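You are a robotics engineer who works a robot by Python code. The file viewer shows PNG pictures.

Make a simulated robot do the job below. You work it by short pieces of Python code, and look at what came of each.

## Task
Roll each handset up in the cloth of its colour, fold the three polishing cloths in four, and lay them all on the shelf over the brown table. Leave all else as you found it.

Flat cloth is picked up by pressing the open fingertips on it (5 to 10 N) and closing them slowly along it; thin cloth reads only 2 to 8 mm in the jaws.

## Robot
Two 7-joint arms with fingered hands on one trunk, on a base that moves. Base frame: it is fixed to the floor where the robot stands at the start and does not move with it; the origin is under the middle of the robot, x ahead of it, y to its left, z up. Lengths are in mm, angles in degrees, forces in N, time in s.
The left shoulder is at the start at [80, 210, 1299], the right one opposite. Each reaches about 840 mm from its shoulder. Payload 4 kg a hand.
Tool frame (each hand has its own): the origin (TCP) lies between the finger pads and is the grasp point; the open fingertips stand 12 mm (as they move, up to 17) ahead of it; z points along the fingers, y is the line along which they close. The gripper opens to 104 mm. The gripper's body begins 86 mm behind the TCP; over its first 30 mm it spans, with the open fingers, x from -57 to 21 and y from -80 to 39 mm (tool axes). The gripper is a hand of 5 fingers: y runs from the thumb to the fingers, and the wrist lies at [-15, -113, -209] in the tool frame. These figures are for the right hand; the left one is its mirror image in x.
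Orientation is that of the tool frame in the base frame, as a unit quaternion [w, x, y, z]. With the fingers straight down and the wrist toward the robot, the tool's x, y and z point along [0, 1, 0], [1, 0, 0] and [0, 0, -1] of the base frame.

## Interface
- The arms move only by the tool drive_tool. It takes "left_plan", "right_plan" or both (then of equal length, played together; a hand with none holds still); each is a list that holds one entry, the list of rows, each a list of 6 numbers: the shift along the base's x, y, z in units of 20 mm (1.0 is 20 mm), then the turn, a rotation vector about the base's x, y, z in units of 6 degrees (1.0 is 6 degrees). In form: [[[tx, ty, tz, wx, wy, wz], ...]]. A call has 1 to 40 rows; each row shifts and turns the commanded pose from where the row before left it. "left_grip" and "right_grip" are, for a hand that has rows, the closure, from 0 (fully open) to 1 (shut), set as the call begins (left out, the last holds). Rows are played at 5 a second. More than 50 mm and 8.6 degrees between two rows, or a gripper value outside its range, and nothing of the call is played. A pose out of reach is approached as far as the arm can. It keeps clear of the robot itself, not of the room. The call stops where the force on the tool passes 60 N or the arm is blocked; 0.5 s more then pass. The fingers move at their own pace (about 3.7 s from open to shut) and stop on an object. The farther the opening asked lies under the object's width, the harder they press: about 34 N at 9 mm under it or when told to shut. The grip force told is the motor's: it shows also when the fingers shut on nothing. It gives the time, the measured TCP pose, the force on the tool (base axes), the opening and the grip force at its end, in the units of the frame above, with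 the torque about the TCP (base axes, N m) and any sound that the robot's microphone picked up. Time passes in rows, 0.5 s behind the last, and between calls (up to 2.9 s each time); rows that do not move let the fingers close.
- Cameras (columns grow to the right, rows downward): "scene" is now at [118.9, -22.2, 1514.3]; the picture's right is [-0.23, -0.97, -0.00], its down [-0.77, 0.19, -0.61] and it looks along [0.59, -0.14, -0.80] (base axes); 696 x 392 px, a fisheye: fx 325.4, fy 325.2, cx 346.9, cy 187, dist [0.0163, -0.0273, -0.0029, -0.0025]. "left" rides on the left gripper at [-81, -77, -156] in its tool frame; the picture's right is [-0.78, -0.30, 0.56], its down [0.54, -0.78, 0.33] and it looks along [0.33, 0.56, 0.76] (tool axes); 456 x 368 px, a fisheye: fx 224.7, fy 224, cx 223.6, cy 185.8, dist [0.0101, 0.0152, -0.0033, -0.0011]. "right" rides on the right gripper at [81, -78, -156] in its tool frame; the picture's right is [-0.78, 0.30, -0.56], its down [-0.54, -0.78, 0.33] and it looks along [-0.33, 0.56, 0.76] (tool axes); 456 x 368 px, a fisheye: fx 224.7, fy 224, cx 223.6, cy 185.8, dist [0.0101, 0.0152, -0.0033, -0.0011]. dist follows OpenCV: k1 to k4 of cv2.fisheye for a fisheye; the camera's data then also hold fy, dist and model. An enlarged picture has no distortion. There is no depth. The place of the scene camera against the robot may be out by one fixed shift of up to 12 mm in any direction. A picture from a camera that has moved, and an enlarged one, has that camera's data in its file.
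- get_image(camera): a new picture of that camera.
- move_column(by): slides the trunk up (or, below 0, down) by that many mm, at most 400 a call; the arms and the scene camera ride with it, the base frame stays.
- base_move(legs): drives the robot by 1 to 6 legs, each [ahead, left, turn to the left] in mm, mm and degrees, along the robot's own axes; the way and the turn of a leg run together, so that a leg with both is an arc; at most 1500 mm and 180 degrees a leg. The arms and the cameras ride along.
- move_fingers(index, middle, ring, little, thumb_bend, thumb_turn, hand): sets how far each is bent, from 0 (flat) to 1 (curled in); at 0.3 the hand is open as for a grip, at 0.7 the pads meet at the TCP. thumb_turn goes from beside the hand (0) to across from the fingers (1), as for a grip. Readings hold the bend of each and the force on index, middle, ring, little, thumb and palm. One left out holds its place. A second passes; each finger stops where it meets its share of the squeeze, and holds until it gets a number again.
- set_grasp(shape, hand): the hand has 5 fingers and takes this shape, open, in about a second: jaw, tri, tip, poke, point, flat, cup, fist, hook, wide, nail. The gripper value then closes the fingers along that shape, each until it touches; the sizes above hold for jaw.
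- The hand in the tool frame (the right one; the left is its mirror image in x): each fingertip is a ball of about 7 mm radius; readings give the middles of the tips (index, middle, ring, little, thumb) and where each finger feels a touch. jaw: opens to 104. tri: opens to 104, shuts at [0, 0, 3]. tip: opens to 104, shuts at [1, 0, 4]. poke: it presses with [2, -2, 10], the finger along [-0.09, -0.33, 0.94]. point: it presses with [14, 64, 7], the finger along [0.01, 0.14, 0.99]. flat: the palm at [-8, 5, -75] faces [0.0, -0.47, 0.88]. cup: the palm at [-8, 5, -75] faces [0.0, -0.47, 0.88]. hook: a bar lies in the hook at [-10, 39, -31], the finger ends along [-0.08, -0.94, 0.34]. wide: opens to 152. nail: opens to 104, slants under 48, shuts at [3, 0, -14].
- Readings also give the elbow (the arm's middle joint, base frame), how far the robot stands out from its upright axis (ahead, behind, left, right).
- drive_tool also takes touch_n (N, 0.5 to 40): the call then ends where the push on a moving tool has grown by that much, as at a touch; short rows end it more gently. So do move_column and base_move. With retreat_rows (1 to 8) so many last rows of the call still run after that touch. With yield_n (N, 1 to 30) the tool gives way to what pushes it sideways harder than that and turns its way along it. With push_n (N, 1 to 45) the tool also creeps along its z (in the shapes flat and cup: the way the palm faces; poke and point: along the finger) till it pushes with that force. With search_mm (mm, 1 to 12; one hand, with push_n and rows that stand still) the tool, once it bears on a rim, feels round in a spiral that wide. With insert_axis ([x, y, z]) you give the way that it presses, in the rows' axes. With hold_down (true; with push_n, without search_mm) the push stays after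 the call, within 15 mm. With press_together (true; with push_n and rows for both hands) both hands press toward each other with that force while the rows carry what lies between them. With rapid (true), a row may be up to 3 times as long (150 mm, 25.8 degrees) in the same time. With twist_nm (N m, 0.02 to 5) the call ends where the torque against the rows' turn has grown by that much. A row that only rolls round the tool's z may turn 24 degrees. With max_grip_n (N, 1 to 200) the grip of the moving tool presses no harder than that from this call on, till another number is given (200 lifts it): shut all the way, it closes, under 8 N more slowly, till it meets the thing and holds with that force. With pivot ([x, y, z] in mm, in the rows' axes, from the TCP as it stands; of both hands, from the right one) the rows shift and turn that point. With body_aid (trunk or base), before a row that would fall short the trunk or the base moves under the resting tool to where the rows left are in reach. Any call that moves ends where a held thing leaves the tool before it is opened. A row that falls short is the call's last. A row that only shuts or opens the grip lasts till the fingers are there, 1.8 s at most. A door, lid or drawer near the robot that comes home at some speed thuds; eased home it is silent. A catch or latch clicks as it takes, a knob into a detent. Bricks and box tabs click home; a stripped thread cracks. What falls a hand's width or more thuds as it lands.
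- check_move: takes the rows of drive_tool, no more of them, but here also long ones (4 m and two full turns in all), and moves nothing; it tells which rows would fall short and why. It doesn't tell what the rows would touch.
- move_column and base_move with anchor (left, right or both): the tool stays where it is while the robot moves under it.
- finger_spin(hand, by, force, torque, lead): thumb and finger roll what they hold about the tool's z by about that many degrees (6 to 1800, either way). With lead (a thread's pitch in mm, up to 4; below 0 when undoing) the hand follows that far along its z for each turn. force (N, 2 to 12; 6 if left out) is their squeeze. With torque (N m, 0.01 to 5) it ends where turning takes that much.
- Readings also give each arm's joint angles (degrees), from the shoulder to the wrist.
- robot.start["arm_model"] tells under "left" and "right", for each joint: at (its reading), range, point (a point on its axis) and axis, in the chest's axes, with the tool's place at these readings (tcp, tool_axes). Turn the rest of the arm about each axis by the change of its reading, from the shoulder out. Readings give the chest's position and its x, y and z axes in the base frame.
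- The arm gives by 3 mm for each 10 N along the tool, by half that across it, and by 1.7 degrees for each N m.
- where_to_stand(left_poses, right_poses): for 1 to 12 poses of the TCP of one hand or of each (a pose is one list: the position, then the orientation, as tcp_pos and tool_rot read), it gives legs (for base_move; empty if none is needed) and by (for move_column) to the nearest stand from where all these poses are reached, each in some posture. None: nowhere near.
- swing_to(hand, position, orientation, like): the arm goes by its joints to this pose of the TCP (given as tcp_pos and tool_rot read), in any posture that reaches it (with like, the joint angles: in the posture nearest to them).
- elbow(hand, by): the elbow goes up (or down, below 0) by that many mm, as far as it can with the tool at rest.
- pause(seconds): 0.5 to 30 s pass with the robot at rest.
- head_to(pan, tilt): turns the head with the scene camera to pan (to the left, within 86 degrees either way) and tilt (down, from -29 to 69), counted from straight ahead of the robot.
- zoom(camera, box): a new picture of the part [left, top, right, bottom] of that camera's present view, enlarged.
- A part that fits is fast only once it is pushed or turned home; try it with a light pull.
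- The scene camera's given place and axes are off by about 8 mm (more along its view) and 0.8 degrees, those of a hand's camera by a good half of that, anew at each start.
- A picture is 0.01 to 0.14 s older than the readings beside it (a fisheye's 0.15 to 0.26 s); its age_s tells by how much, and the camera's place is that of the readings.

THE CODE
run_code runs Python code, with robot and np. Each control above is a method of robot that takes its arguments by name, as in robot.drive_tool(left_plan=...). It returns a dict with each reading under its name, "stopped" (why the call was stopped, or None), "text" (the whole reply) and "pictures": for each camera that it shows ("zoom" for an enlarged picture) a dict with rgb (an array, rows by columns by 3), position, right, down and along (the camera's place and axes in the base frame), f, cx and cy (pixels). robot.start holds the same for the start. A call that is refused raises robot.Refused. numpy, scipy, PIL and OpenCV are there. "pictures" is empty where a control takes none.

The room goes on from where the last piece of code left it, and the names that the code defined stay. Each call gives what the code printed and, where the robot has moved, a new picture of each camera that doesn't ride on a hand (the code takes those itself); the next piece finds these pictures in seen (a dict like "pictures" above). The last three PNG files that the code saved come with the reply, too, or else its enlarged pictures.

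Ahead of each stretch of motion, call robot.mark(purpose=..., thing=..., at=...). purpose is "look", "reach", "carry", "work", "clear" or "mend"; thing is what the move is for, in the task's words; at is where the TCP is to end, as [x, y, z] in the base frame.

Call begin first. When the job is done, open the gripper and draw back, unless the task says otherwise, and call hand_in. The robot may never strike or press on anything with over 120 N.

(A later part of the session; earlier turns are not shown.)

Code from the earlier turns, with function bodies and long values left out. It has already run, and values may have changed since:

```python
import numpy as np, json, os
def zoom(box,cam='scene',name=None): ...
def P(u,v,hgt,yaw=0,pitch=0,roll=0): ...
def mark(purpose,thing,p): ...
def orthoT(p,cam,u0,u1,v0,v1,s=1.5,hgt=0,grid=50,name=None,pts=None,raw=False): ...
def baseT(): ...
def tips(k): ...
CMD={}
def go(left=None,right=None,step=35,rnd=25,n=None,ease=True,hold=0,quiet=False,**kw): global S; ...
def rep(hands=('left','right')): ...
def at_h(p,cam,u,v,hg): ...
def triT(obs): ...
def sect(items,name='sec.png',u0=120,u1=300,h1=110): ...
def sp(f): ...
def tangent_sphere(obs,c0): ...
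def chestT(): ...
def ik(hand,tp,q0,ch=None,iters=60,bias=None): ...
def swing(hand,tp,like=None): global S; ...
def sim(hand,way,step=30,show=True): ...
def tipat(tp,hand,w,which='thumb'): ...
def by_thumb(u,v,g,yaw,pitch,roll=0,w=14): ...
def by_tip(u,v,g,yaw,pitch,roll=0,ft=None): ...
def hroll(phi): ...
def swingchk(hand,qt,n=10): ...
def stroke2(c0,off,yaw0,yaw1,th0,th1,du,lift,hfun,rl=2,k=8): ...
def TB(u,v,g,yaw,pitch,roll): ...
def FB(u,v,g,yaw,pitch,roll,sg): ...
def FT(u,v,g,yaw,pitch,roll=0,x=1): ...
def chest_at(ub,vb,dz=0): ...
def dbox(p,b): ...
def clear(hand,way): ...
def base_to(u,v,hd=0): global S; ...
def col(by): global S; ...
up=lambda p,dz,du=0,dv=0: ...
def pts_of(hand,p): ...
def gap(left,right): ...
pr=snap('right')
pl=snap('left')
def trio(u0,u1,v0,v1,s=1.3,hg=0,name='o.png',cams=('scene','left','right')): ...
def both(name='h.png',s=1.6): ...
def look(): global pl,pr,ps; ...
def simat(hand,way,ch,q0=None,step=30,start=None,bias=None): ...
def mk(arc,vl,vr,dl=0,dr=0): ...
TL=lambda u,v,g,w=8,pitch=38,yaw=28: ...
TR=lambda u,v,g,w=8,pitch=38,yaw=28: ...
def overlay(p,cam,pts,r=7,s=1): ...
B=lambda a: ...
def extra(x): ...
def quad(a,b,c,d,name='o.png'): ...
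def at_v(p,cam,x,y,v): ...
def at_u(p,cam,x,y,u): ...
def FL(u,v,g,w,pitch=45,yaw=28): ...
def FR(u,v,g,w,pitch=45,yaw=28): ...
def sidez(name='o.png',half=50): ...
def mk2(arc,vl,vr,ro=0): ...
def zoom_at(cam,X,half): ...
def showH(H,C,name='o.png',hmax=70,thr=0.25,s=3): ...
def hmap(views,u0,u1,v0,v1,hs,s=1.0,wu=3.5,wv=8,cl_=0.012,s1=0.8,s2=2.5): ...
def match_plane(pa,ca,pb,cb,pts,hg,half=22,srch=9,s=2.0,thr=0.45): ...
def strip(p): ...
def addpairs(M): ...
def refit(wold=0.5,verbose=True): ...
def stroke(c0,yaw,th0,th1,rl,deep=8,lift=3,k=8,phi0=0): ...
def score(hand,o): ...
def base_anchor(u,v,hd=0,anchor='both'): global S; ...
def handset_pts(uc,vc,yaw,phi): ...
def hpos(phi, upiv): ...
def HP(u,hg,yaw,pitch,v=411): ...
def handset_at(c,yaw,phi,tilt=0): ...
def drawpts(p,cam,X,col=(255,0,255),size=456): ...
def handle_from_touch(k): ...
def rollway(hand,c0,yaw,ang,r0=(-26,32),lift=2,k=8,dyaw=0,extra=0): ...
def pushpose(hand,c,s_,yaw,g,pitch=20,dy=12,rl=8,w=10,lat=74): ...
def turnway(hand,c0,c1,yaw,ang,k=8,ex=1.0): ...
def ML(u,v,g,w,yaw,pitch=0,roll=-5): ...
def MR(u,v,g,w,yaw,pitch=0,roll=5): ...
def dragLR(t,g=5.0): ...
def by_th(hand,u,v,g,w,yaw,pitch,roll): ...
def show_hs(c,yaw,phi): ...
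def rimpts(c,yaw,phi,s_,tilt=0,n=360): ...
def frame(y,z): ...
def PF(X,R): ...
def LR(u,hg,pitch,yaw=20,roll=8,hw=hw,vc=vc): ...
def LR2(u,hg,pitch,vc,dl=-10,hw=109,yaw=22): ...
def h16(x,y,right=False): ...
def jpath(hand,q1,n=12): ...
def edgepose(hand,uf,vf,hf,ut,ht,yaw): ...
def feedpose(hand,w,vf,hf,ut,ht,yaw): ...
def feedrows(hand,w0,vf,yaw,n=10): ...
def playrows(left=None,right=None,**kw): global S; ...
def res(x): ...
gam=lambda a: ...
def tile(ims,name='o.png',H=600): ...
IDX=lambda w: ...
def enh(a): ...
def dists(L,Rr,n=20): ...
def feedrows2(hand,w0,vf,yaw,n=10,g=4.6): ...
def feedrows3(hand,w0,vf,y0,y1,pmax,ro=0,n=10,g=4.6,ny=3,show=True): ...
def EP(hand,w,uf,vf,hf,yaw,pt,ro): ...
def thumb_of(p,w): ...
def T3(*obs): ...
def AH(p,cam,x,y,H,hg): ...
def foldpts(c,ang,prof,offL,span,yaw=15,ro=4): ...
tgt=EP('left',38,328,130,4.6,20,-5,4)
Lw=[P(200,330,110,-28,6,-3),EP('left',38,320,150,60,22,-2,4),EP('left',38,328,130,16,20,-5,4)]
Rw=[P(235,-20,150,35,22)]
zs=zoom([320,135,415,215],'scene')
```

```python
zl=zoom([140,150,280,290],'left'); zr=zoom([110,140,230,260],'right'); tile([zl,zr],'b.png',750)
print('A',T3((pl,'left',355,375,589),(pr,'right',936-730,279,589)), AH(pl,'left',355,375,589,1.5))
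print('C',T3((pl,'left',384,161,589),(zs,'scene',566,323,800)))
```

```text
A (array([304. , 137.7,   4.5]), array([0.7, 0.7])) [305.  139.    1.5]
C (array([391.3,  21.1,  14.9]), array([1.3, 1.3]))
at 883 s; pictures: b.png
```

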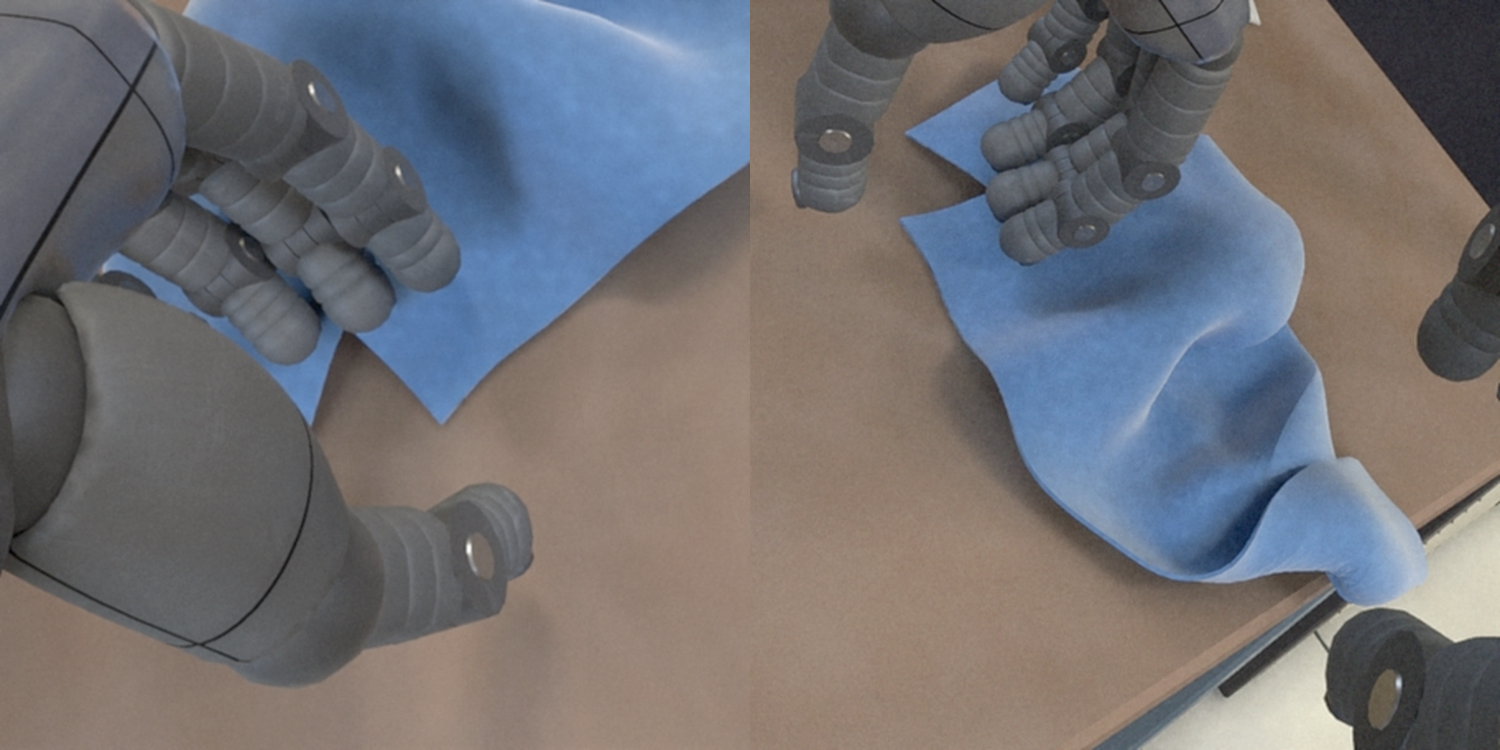

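```python
go(left=[EP('left',38,326,128,4.6,20,-5,1)],n=3)
Lw=[EP('left',38,280,175,4.6,18,-5,2),EP('left',38,205,212,4.6,15,-5,3)]
mark('work','blue polishing cloth',Lw[-1])
go(left=Lw,step=18,rnd=30)
look(); both()
zs=zoom([290,140,415,260],'scene'); tile([zs],'a.png',800)
```

```text
L [299.5 126.7  14.1] ypr [-19.9  -4.6  -1.2] F [0.4 0.8 4.3] w 37.6 gf 0.0 ff [0.0, 0.0, 0.0, 0.1, 0.0, 0.1] q [-34, 47, 42, 38, -20, -47, -15]
L [178.5 207.9  14.1] ypr [-15.3  -4.4  -2.9] F [1.4 0.3 3. ] w 37.6 gf 0.1 ff [0.1, 0.0, 0.0, 0.0, 0.1, 0.1] q [-51, 18, 49, 80, -3, -60, -14]
at 886 s; pictures: scene, h.png, a.png
```

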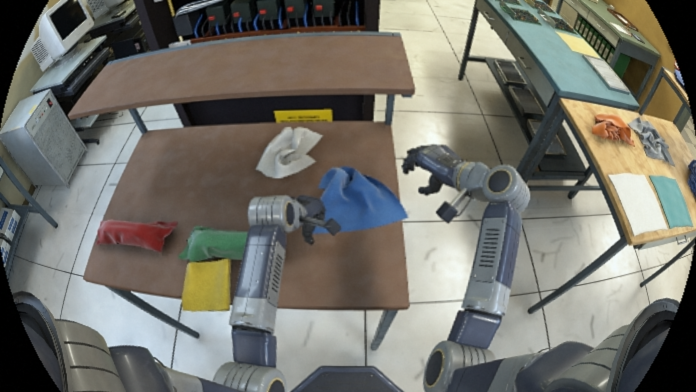

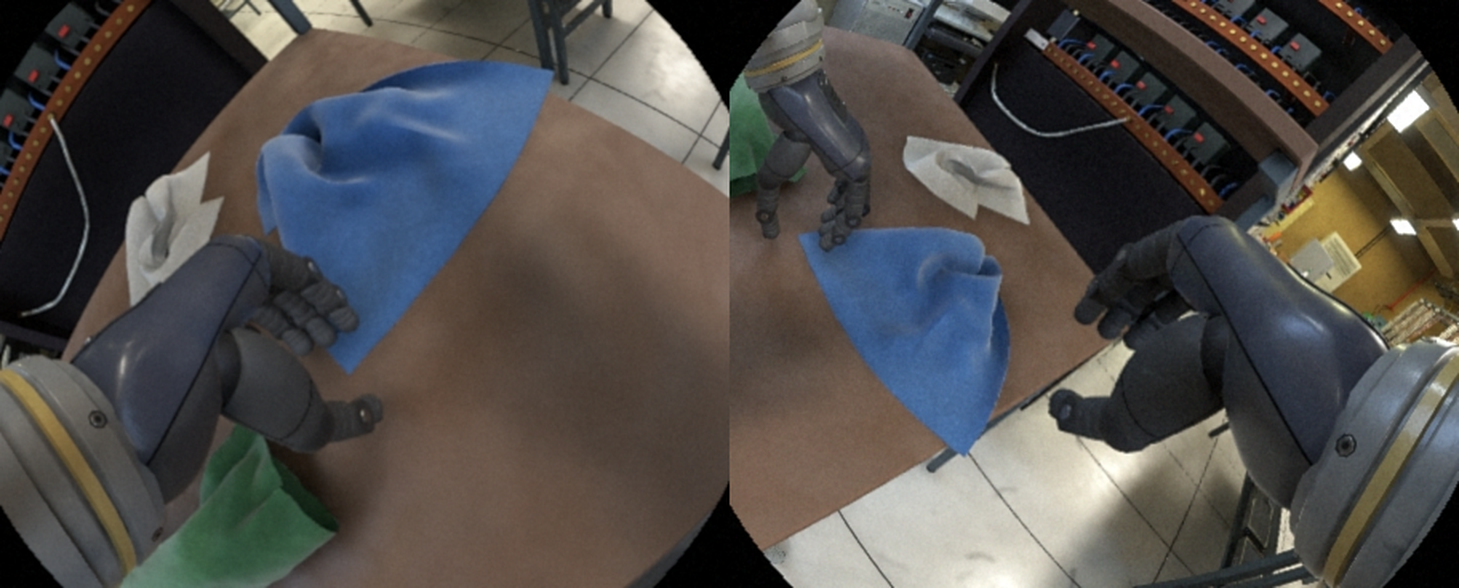

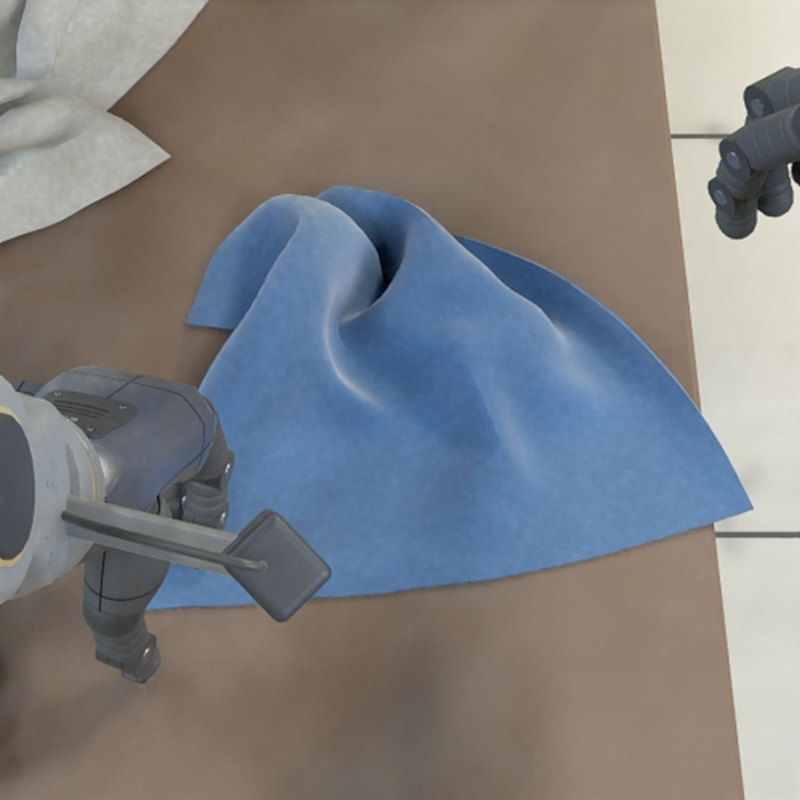

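```python
A_=T3((pl,'left',349,374,589),(pr,'right',799-730,235,589)); C_=T3((pl,'left',553,70,589),(pr,'right',964-730,456,589),(zs,'scene',753,510,800))
print(A_,C_,np.linalg.norm(A_[0]-C_[0]))
print(AH(pl,'left',349,374,589,1.5),AH(pr,'right',964-730,456,589,2))
print(tips('left').round(1))
orthoT(zs,'scene',140,440,-50,270,s=3,name='o.png',grid=25,pts=[A_[0],C_[0]])
```

```text
(array([182.7, 218.7,   1.1]), array([0.9, 0.9])) (array([226.7, -22.5,   6.3]), array([0.3, 1.8, 1.8])) 245.26110396821468
[181.5 218.2   1.5] [227.4 -23.5   2. ]
[[200.8 195.6   8.8]
 [204.9 211.9   8.2]
 [211.5 226.3  10.5]
 [218.3 242.   21.8]
 [152.  215.2  12.9]]
at 886 s; pictures: o.png
```

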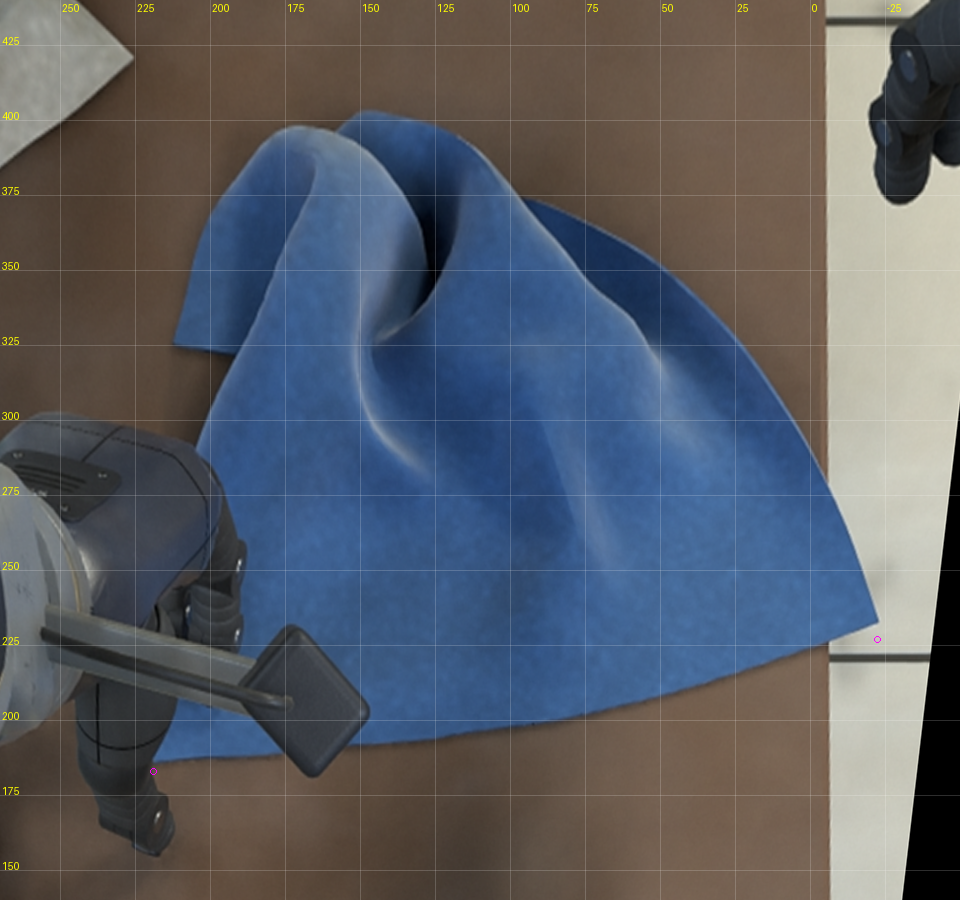

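```python
Lw=[EP('left',38,195,226,4.6,15,-5,3),EP('left',38,178,234,4.6,15,-5,3)]
Rw=[P(205,-10,90,22,5,2),EP('right',38,228,12,30,18,-5,3)]
sim('left',Lw); sim('right',Rw); gap(Lw,Rw)
mark('reach','blue polishing cloth',Rw[-1])
go(left=Lw,right=Rw,step=25)
print(tips('right').round(1))
look(); both()
```

```text
end [-54.  12.  50.  85.   1. -62. -13.   0.] min [-54.  12.  49.  78.  -4. -62. -14.   0.] max [-51.  19.  50.  85.   1. -60. -13.   0.] elbow [-233.2  294.6  196.3]
end [-28.  20.  31.  79.   4. -66. -21.   0.] min [-28.  16.  31.  79.   4. -69. -56.   0.] max [-18.  20.  35.  91.  37. -66. -21.   0.] elbow [-178.5  -28.3  204.8]
hand gap min 77 at 30 end 77
L [151.4 230.3  14.2] ypr [-14.8  -4.6  -3. ] F [ 1.5 -1.4  2.1] w 38.4 gf 0.1 ff [0.0, 0.0, 0.1, 0.0, 0.0, 0.1] q [-54, 11, 50, 86, 1, -62, -12]
R [200.5  12.   37. ] ypr [18.2 -4.8  3. ] F [2.4 0.  2.5] w 38.0 gf 0.1 ff [0.1, 0.1, 0.0, 0.0, 0.0, 0.0] q [-28, 19, 29, 79, 4, -66, -21]
[[223.5  25.8  31.1]
 [227.8   9.5  29.3]
 [234.8  -4.5  32.9]
 [241.4 -20.7  45.3]
 [175.3   3.3  36.5]]
at 889 s; pictures: scene, h.png
```

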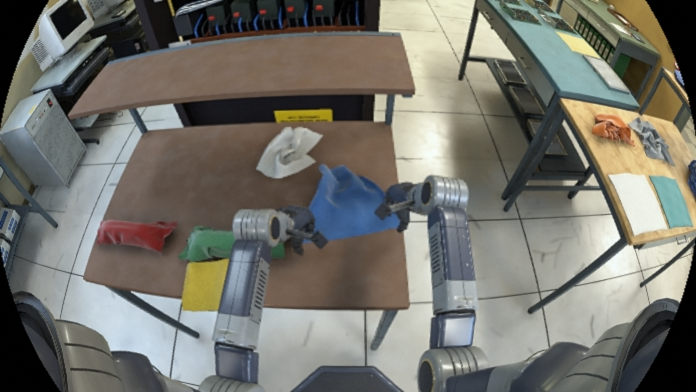

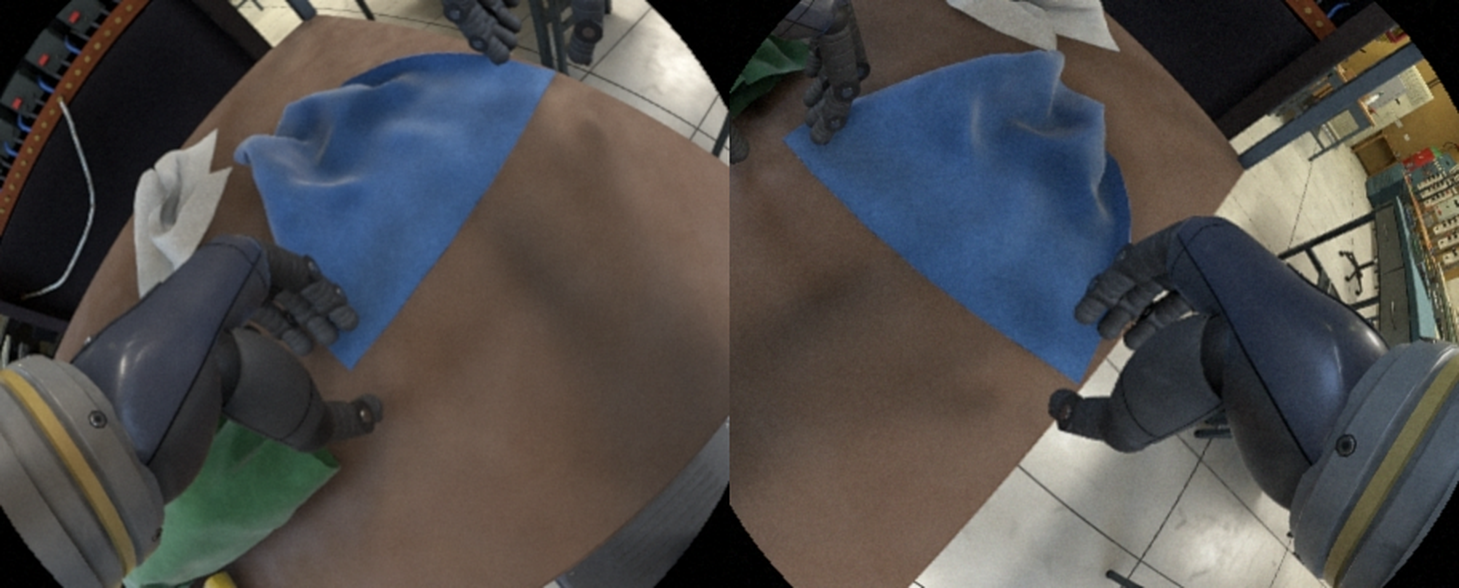

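```python
C_=T3((pl,'left',556,71,589),(pr,'right',1078-730,382,589)); print(C_,AH(pr,'right',1078-730,382,589,1.5))
print('A',AH(pl,'left',351,370,589,1.5),T3((pl,'left',351,370,589),(pr,'right',785-730,139,589)))
orthoT(pr,'right',130,300,-40,130,s=4,name='o.png',grid=10,hgt=1.5)
```

```text
(array([202.4,  -4. ,   2.8]), array([0.3, 0.3])) [203.3  -4.4   1.5]
A [155.1 238.3   1.5] (array([158.1, 240.3,  -2.6]), array([0.9, 0.9]))
at 889 s; pictures: o.png
```

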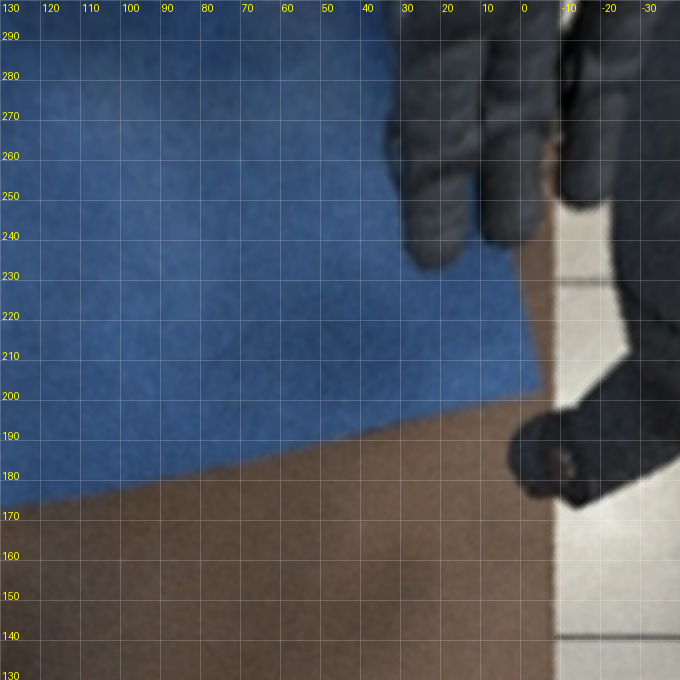

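```python
go(right=[EP('right',38,224,9,4.6,26,-5,3)],n=4)
mark('work','blue polishing cloth',EP('right',38,31,8,4.6,15,-5,3))
b0=baseT(); c0={k:CMD[k] for k in CMD}
base_to(b0[0]-100,b0[1]+1,b0[2])
rep(); print(tips('left')[1],tips('right')[1])
look(); both()
```

```text
R [197.4   5.9  14.2] ypr [25.8 -4.6  2.8] F [ 1.8 -0.6  6.7] w 38.0 gf 0.1 ff [0.1, 0.1, 0.0, 0.0, 0.0, 0.1] q [-24, 19, 29, 75, 10, -65, -33]
base None [-430.2  133.8    0. ] None
L [ 51.1 231.2  14.1] ypr [-14.9  -4.6  -3.1] F [-0.8  0.4  3.3] w 37.2 gf 0.0 ff [0.0, 0.0, 0.1, 0.0, 0.1, 0.0] q [-53, 11, 50, 86, 1, -62, -12]
R [97.3  6.5 14.1] ypr [25.6 -4.6  2.8] F [0.1 0.1 7.1] w 39.1 gf 0.1 ff [0.0, 0.0, 0.0, 0.0, 0.1, 0.0] q [-24, 19, 29, 75, 10, -65, -32]
[ 78.3 235.1   7.9] [125.9   7.8   8.6]
at 892 s; pictures: scene, h.png
```

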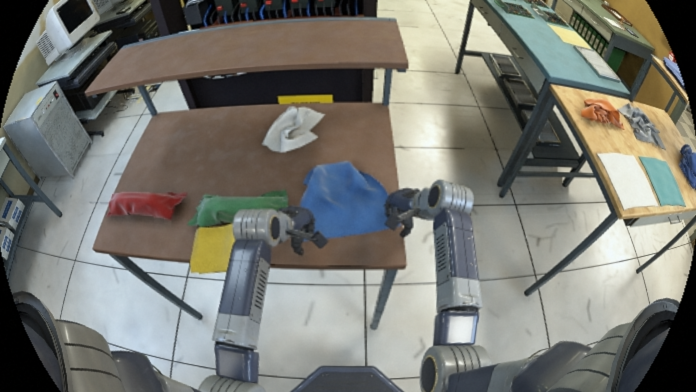

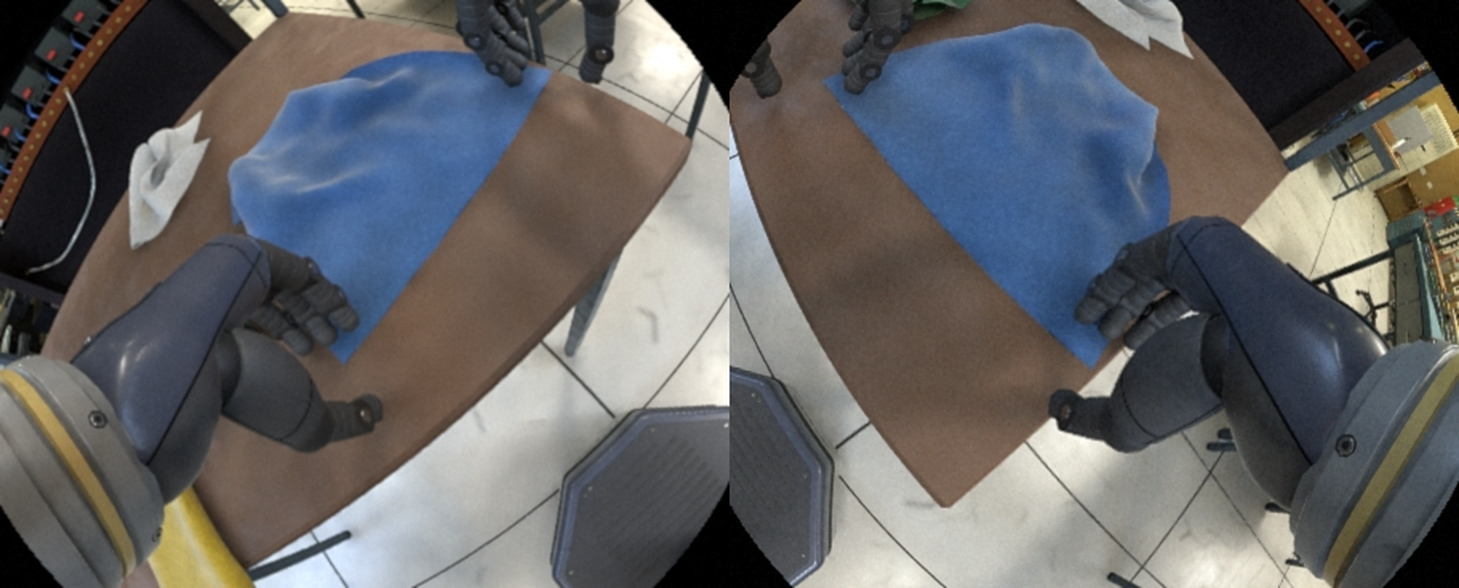

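```python
print('A',AH(pl,'left',344,366,589,1.5),'C',AH(pr,'right',1093-730,369,589,1.5))
vL,vR=236,8
Lw=[EP('left',38,72,235.5,4.4,15,-5,3),EP('left',38,15,vL,4.4,14,-4,3)]
Rw=[EP('right',38,112,8,4.6,24,-5,3),EP('right',38,16,vR,4.6,14,-4,3)]
L2=[EP('left',38,17,vL,11,14,2,3),EP('left',38,27,vL-1,11,14,14,4),EP('left',38,27,vL-1,4.4,14,18,4)]
R2=[EP('right',38,18,vR,11,14,2,3),EP('right',38,27,vR+1,11,14,14,4),EP('right',38,27,vR+1,4.4,14,18,4)]
L3=[EP('left',38,18,vL-1,4.4,14,24,4),EP('left',38,8,vL-1,4.4,14,25,4)]
R3=[EP('right',38,18,vR+1,4.4,14,24,4),EP('right',38,8,vR+1,4.4,14,25,4)]
sim('left',Lw+L2+L3); sim('right',Rw+R2+R3); gap(Lw+L2+L3,Rw+R2+R3)
go(left=Lw,right=Rw,step=16,rnd=10)
look(); both()
```

```text
A [ 60.  241.2   1.5] C [103.5  -3.8   1.5]
end [-37. -23.  13.  92. -29.  -9.  41.   0.] min [-65. -23.  13.  85. -29. -62. -12.   0.] max [-37.  12.  50.  98.   4.  -9.  41.   0.] elbow [-460.8  422.   224.4]
end [-33. -24.  15.  92.   9.  -7.   2.   0.] min [-37. -24.  15.  74.   7. -65. -33.   0.] max [-24.  20.  29.  99.  11.  -7.   2.   0.] elbow [-470.7 -149.3  227.6]
hand gap min 69 at 12 end 101
L [-11.1 231.3  13.5] ypr [-14.1  -3.4  -2.9] F [ 0.9 -0.7  2.6] w 37.2 gf 0.0 ff [0.1, 0.0, 0.0, 0.0, 0.1, 0.0] q [-61, -7, 42, 97, 4, -58, 6]
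R [-9.  12.3 14. ] ypr [13.9 -3.3  2.8] F [ 3.8 -0.6  8.1] w 39.1 gf 0.0 ff [0.0, 0.0, 0.0, 0.0, 0.0, 0.1] q [-35, -6, 23, 98, 6, -59, -2]
at 894 s; pictures: scene, h.png
```

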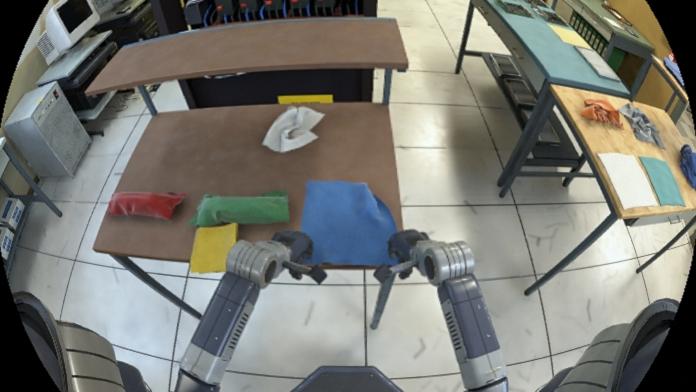

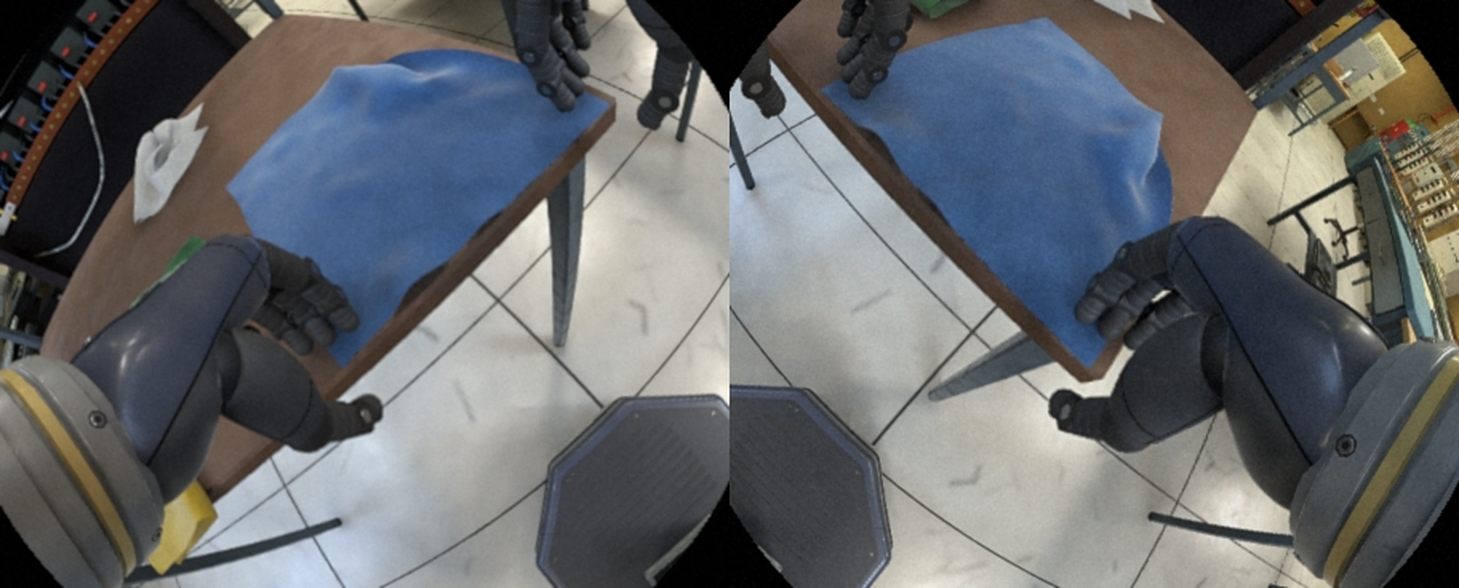

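```python
print('A',AH(pl,'left',342,368,589,1.5),'C',AH(pr,'right',1090-730,369,589,1.5), AH(pl,'left',611,105,589,1.5))
go(left=L2,right=R2,n=6,rnd=3)
go(left=L3,right=R3,n=5,rnd=5)
look(); both()
print(tips('left').round(1)[[0,1,4]],tips('right').round(1)[[0,1,4]])
```

```text
A [ -2.5 243.    1.5] C [-6.   3.   1.5] [-6.1  4.1  1.5]
L [ -1.  230.6   3.8] ypr [-13.9  18.5  -4.3] F [-0.9 -1.   2.9] w 38.8 gf 0.1 ff [0.0, 0.0, 0.0, 0.0, 0.0, 0.0] q [-54, -20, 27, 94, -8, -22, 26]
R [-1.1 13.7  4.2] ypr [13.9 18.7  3.9] F [ 0.7 -0.6  5.9] w 39.5 gf 0.0 ff [0.0, 0.0, 0.0, 0.0, 0.0, 0.0] q [-35, -19, 19, 95, 11, -21, -1]
L [-19.3 229.9   0.5] ypr [-14.   25.5  -4.1] F [0.8 0.7 1.5] w 38.4 gf 0.0 ff [0.0, 0.0, 0.0, 0.1, 0.1, 0.0] q [-34, -23, 11, 92, -24, -8, 35]
R [-18.5  13.1   1.2] ypr [13.7 25.8  3.9] F [2.4 1.1 4.9] w 39.1 gf 0.0 ff [0.0, 0.1, 0.0, 0.0, 0.1, 0.0] q [-31, -24, 13, 93, 9, -6, 0]
[[  2.8 218.3   9.1]
 [  7.8 233.3   7.5]
 [-41.8 235.5 -14.2]] [[  3.9  25.7   9.5]
 [ 10.   10.7   8.5]
 [-40.6   7.4 -12.8]]
at 898 s; pictures: scene, h.png
```

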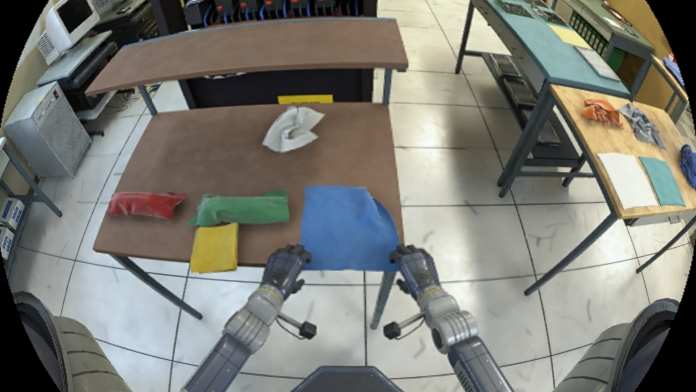

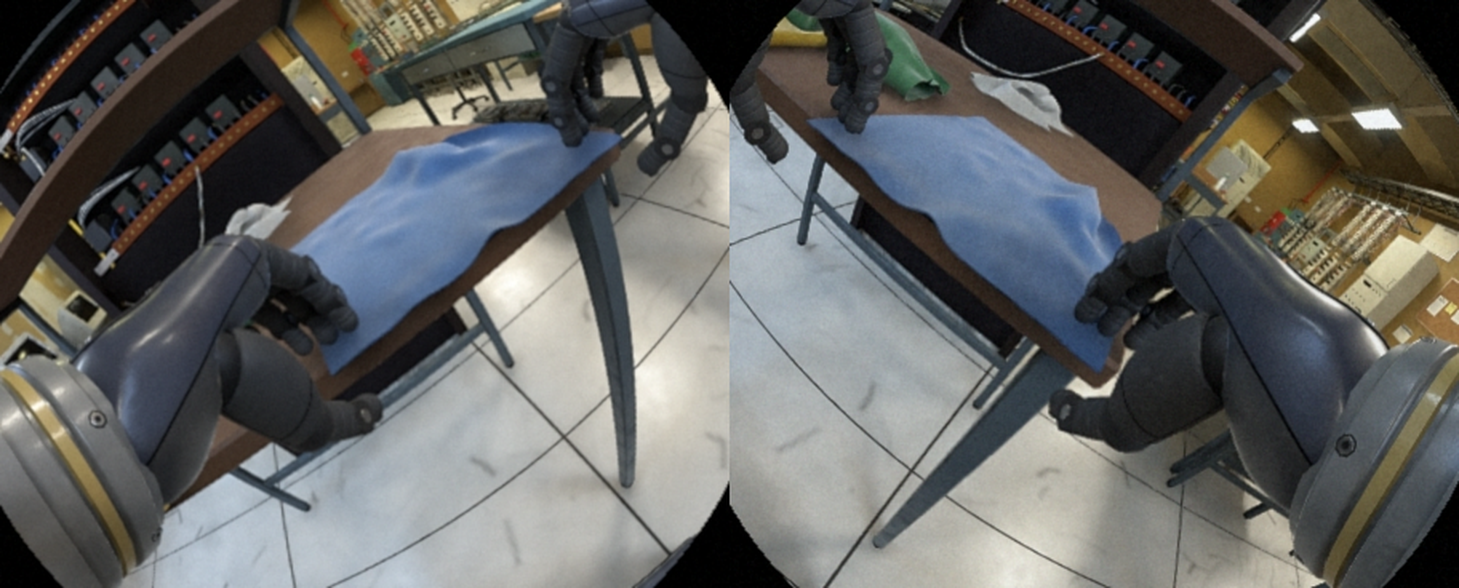

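```python
print('A',T3((pl,'left',331,375,589),(pr,'right',807-730,121,589)),'C',T3((pl,'left',621,136,589),(pr,'right',1101-730,374,589)))
zs=zoom([285,170,420,285],'scene')
orthoT(zs,'scene',-40,280,-40,280,s=2.8,name='o.png',grid=25)
```

```text
A (array([-18.2, 243.6,   1.7]), array([0.1, 0.1])) C (array([-16.4,   0.8,  -2.1]), array([1.1, 1.1]))
at 898 s; pictures: o.png
```

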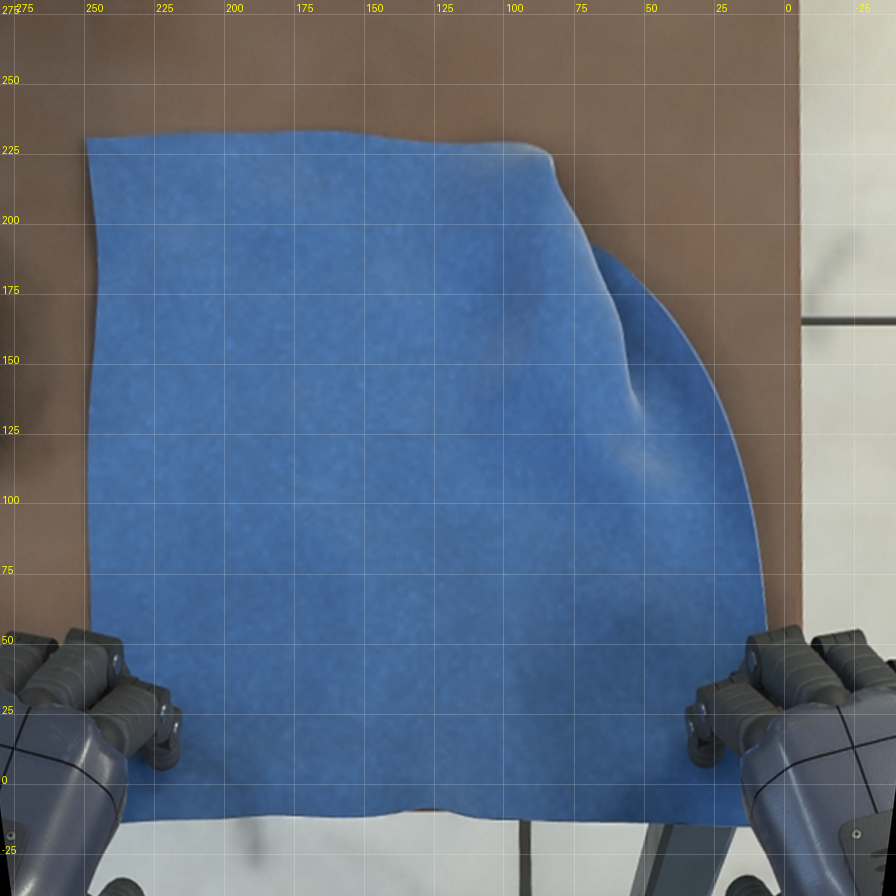

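```python
sched=[(33,6,4,28),(27.4,4,4,30),(21.8,2.5,4,32),(16.2,1,4,33.5),(10.6,-1,4,35),(5,-4,4.4,36),(-.6,-7,5.5,36),(-1,-8,7,36)]+[(-1,-8,8,36)]*4
Lw=[EP('left',w,uf,236,hf,14,pt,4) for w,uf,hf,pt in sched]; Rw=[EP('right',w,uf-1.5,8,hf,14,pt,4) for w,uf,hf,pt in sched]
mark('reach','blue polishing cloth',Rw[-1])
playrows(left=Lw,right=Rw,left_grip=1,right_grip=1,max_grip_n=11)
look()
zl=zoom([150,170,270,280],'left'); zr=zoom([186,170,306,280],'right'); tile([zl,zr],'b.png',700)
```

```text
L [-18.2 227.5   7.9] ypr [-14.   36.2  -3.9] F [-0.1 -0.3 -1.4] w 0.0 gf 10.8 ff [0.0, 0.0, 0.0, 0.1, 0.0, 0.1] q [-7, -24, -4, 87, -32, 12, 31]
R [-20.1  16.8   7.7] ypr [13.9 35.8  4. ] F [ 2.1 -1.1 -0.3] w 0.4 gf 10.7 ff [0.0, 0.0, 0.1, 0.1, 0.0, 0.0] q [-30, -26, 11, 88, 10, 11, -1]
at 901 s; pictures: scene, b.png
```

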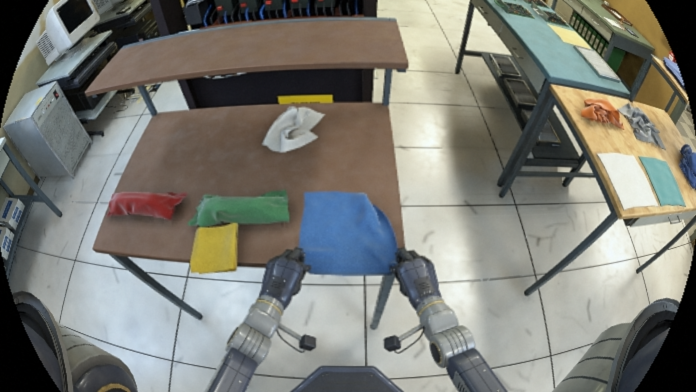

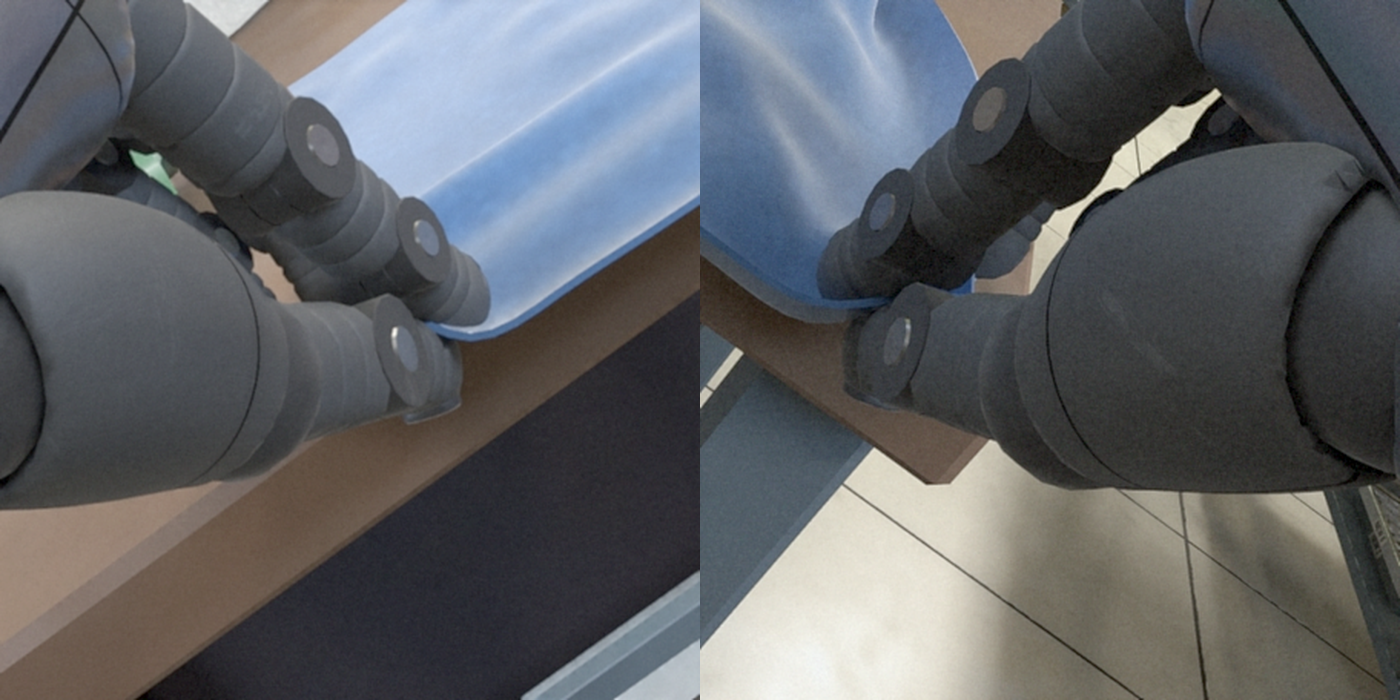

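```python
def two(prof,vL=227.5,vR=18,yaw=14,ro=4):
    return [P(u,vL,h_,-yaw,p,-ro) for u,h_,p in prof],[P(u,vR,h_,yaw,p,ro) for u,h_,p in prof]
Lw,Rw=two([(-12,60,34),(25,145,32),(95,215,32),(150,258,34)])
sim('left',Lw); sim('right',Rw); gap(Lw,Rw); clear('left',Lw)
mark('work','blue polishing cloth',Rw[-1])
go(left=Lw,right=Rw,step=28)
look(); both()
```

```text
end [-60.  29.  67. 106.  13. -55. -36.   0.] min [-80. -26.  -4.  87. -33. -55. -36.   0.] max [ -7.  29.  78. 113.  14.  11.  40.   0.] elbow [-296.6  215.3  226.7]
end [-33.  17.  36. 106.  18. -54. -23.   0.] min [-38. -27.  12.  87.  10. -54. -23.   0.] max [-30.  17.  36. 114.  18.  11.  -0.   0.] elbow [-296.   -26.4  202.1]
hand gap min 99 at 19 end 101
left clear (shelf, table): {'wrist': (330, 189), 'cam': (330, 186), 'neck': (278, 136), 'back': (187, 61), 'fing': (151, 34)}
L [150.3 226.9 257.6] ypr [-14.1  33.8  -3.9] F [-1.3 -0.4 -2.7] w 0.0 gf 11.2 ff [0.0, 0.0, 0.0, 0.0, 0.0, 0.0] q [-57, 26, 63, 106, 13, -55, -32]
R [150.4  17.8 258.1] ypr [14.  33.8  4. ] F [ 1.2 -0.4  0.6] w 0.4 gf 10.8 ff [0.0, 0.1, 0.0, 0.0, 0.0, 0.1] q [-30, 16, 31, 107, 17, -54, -21]
at 904 s; pictures: scene, h.png
```

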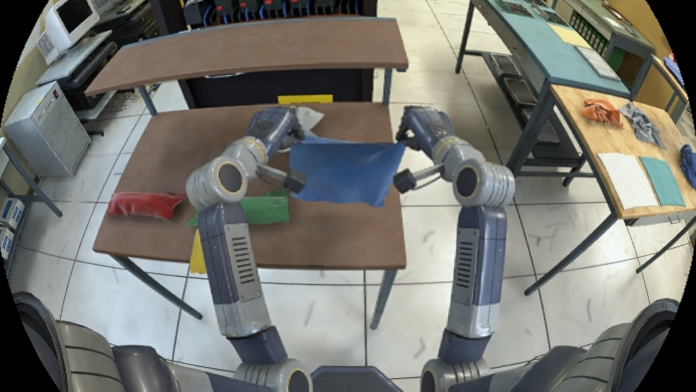

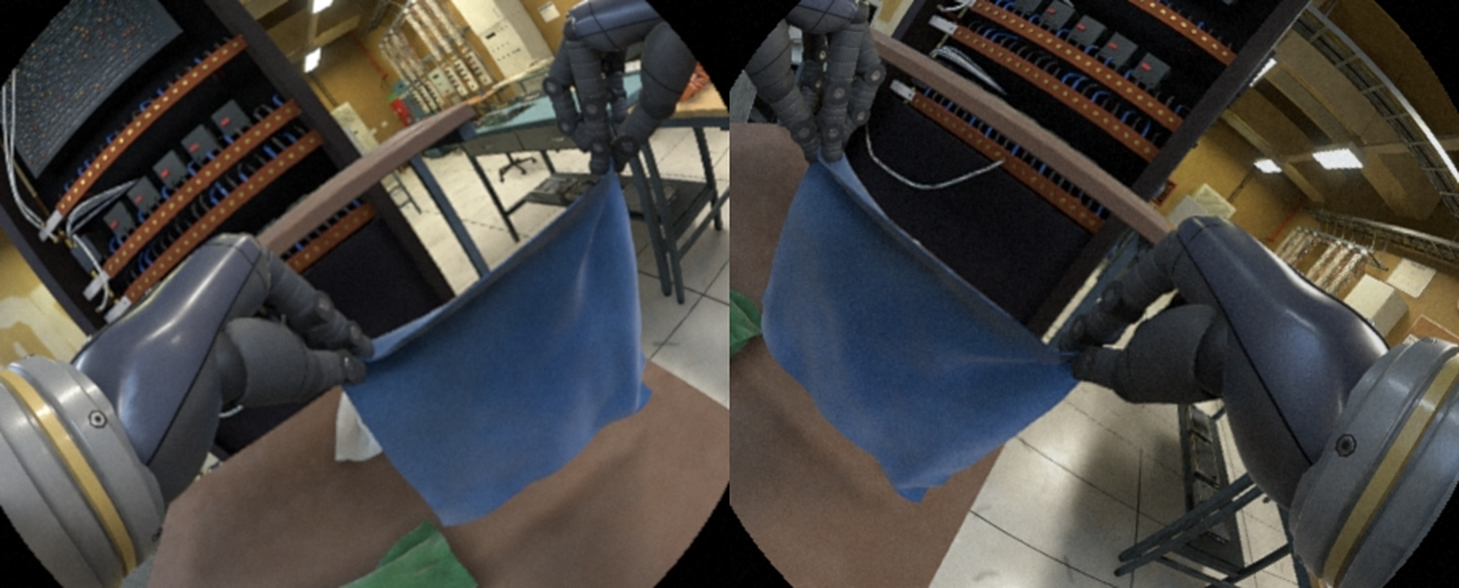

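```python
zl=zoom([260,190,420,350],'left'); zr=zoom([10,170,170,330],'right'); zs=zoom([280,120,415,225],'scene'); tile([zl,zr,zs],'b.png',600)
print('BL',T3((pl,'left',444,525,589),(pr,'right',765-730,338,589)),'BR',T3((pl,'left',651,390,589),(pr,'right',922-730,502,589)))
```

```text
BL (array([186.9, 279.3,  16.8]), array([2.7, 2.7])) BR (array([152.5,  39.3,  36. ]), array([2.6, 2.6]))
at 906 s; pictures: b.png
```

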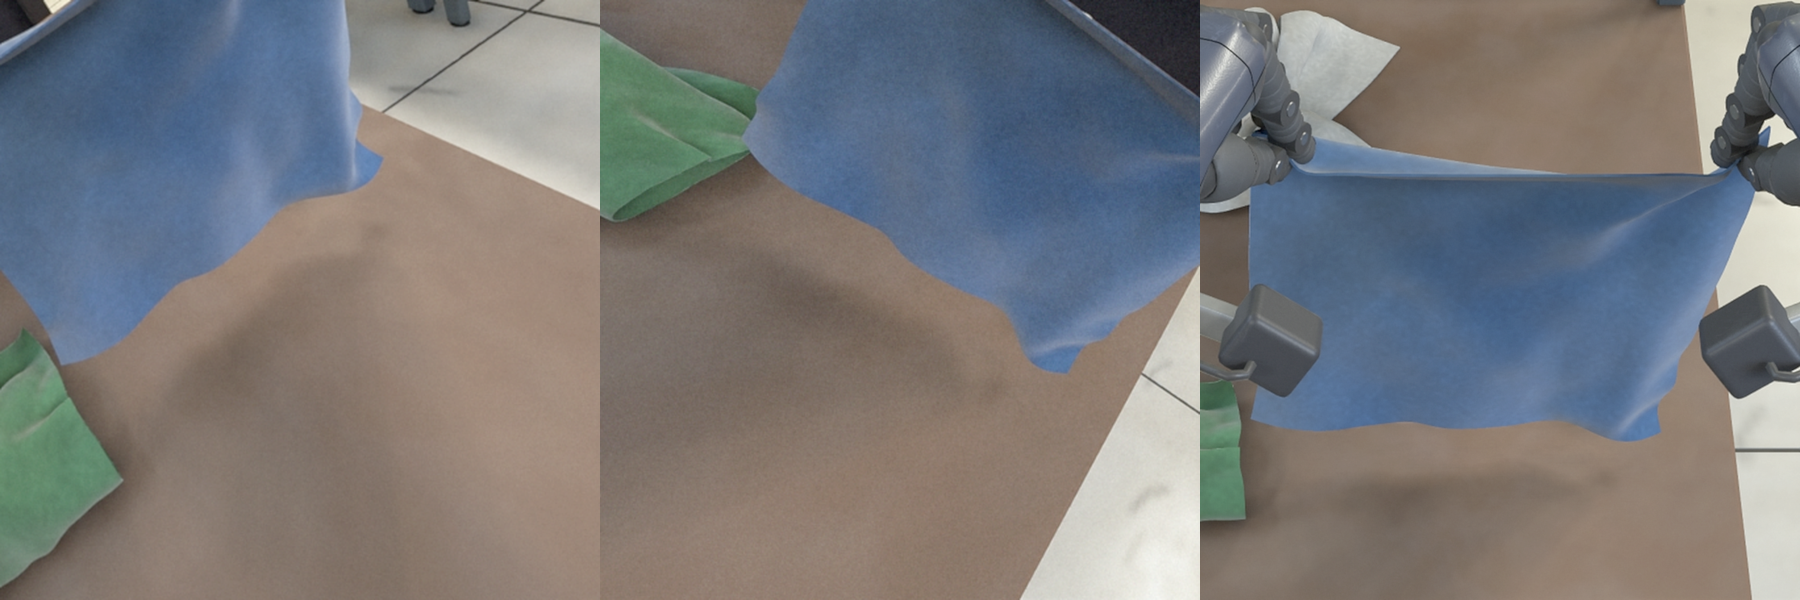

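```python
print('BL',T3((zl,'left',62,364,600),(zr,'right',148,148,600),(zs,'scene',51,418,600)),'BR',T3((zl,'left',382,158,600),(zr,'right',468,372,600),(zs,'scene',460,432,600)))
look()
zl=zoom([150,170,270,280],'left'); zr=zoom([186,170,306,280],'right'); zl2=zoom([340,70,420,150],'left'); zr2=zoom([30,60,110,140],'right'); tile([zl,zr,zl2,zr2],'b.png',460); both()
```

```text
BL (array([159.7, 274.6,  38.5]), array([0.4, 3.1, 3.1])) BR (array([156. ,  40. ,  33.2]), array([0.1, 1.6, 1.7]))
at 906 s; pictures: b.png, h.png
```

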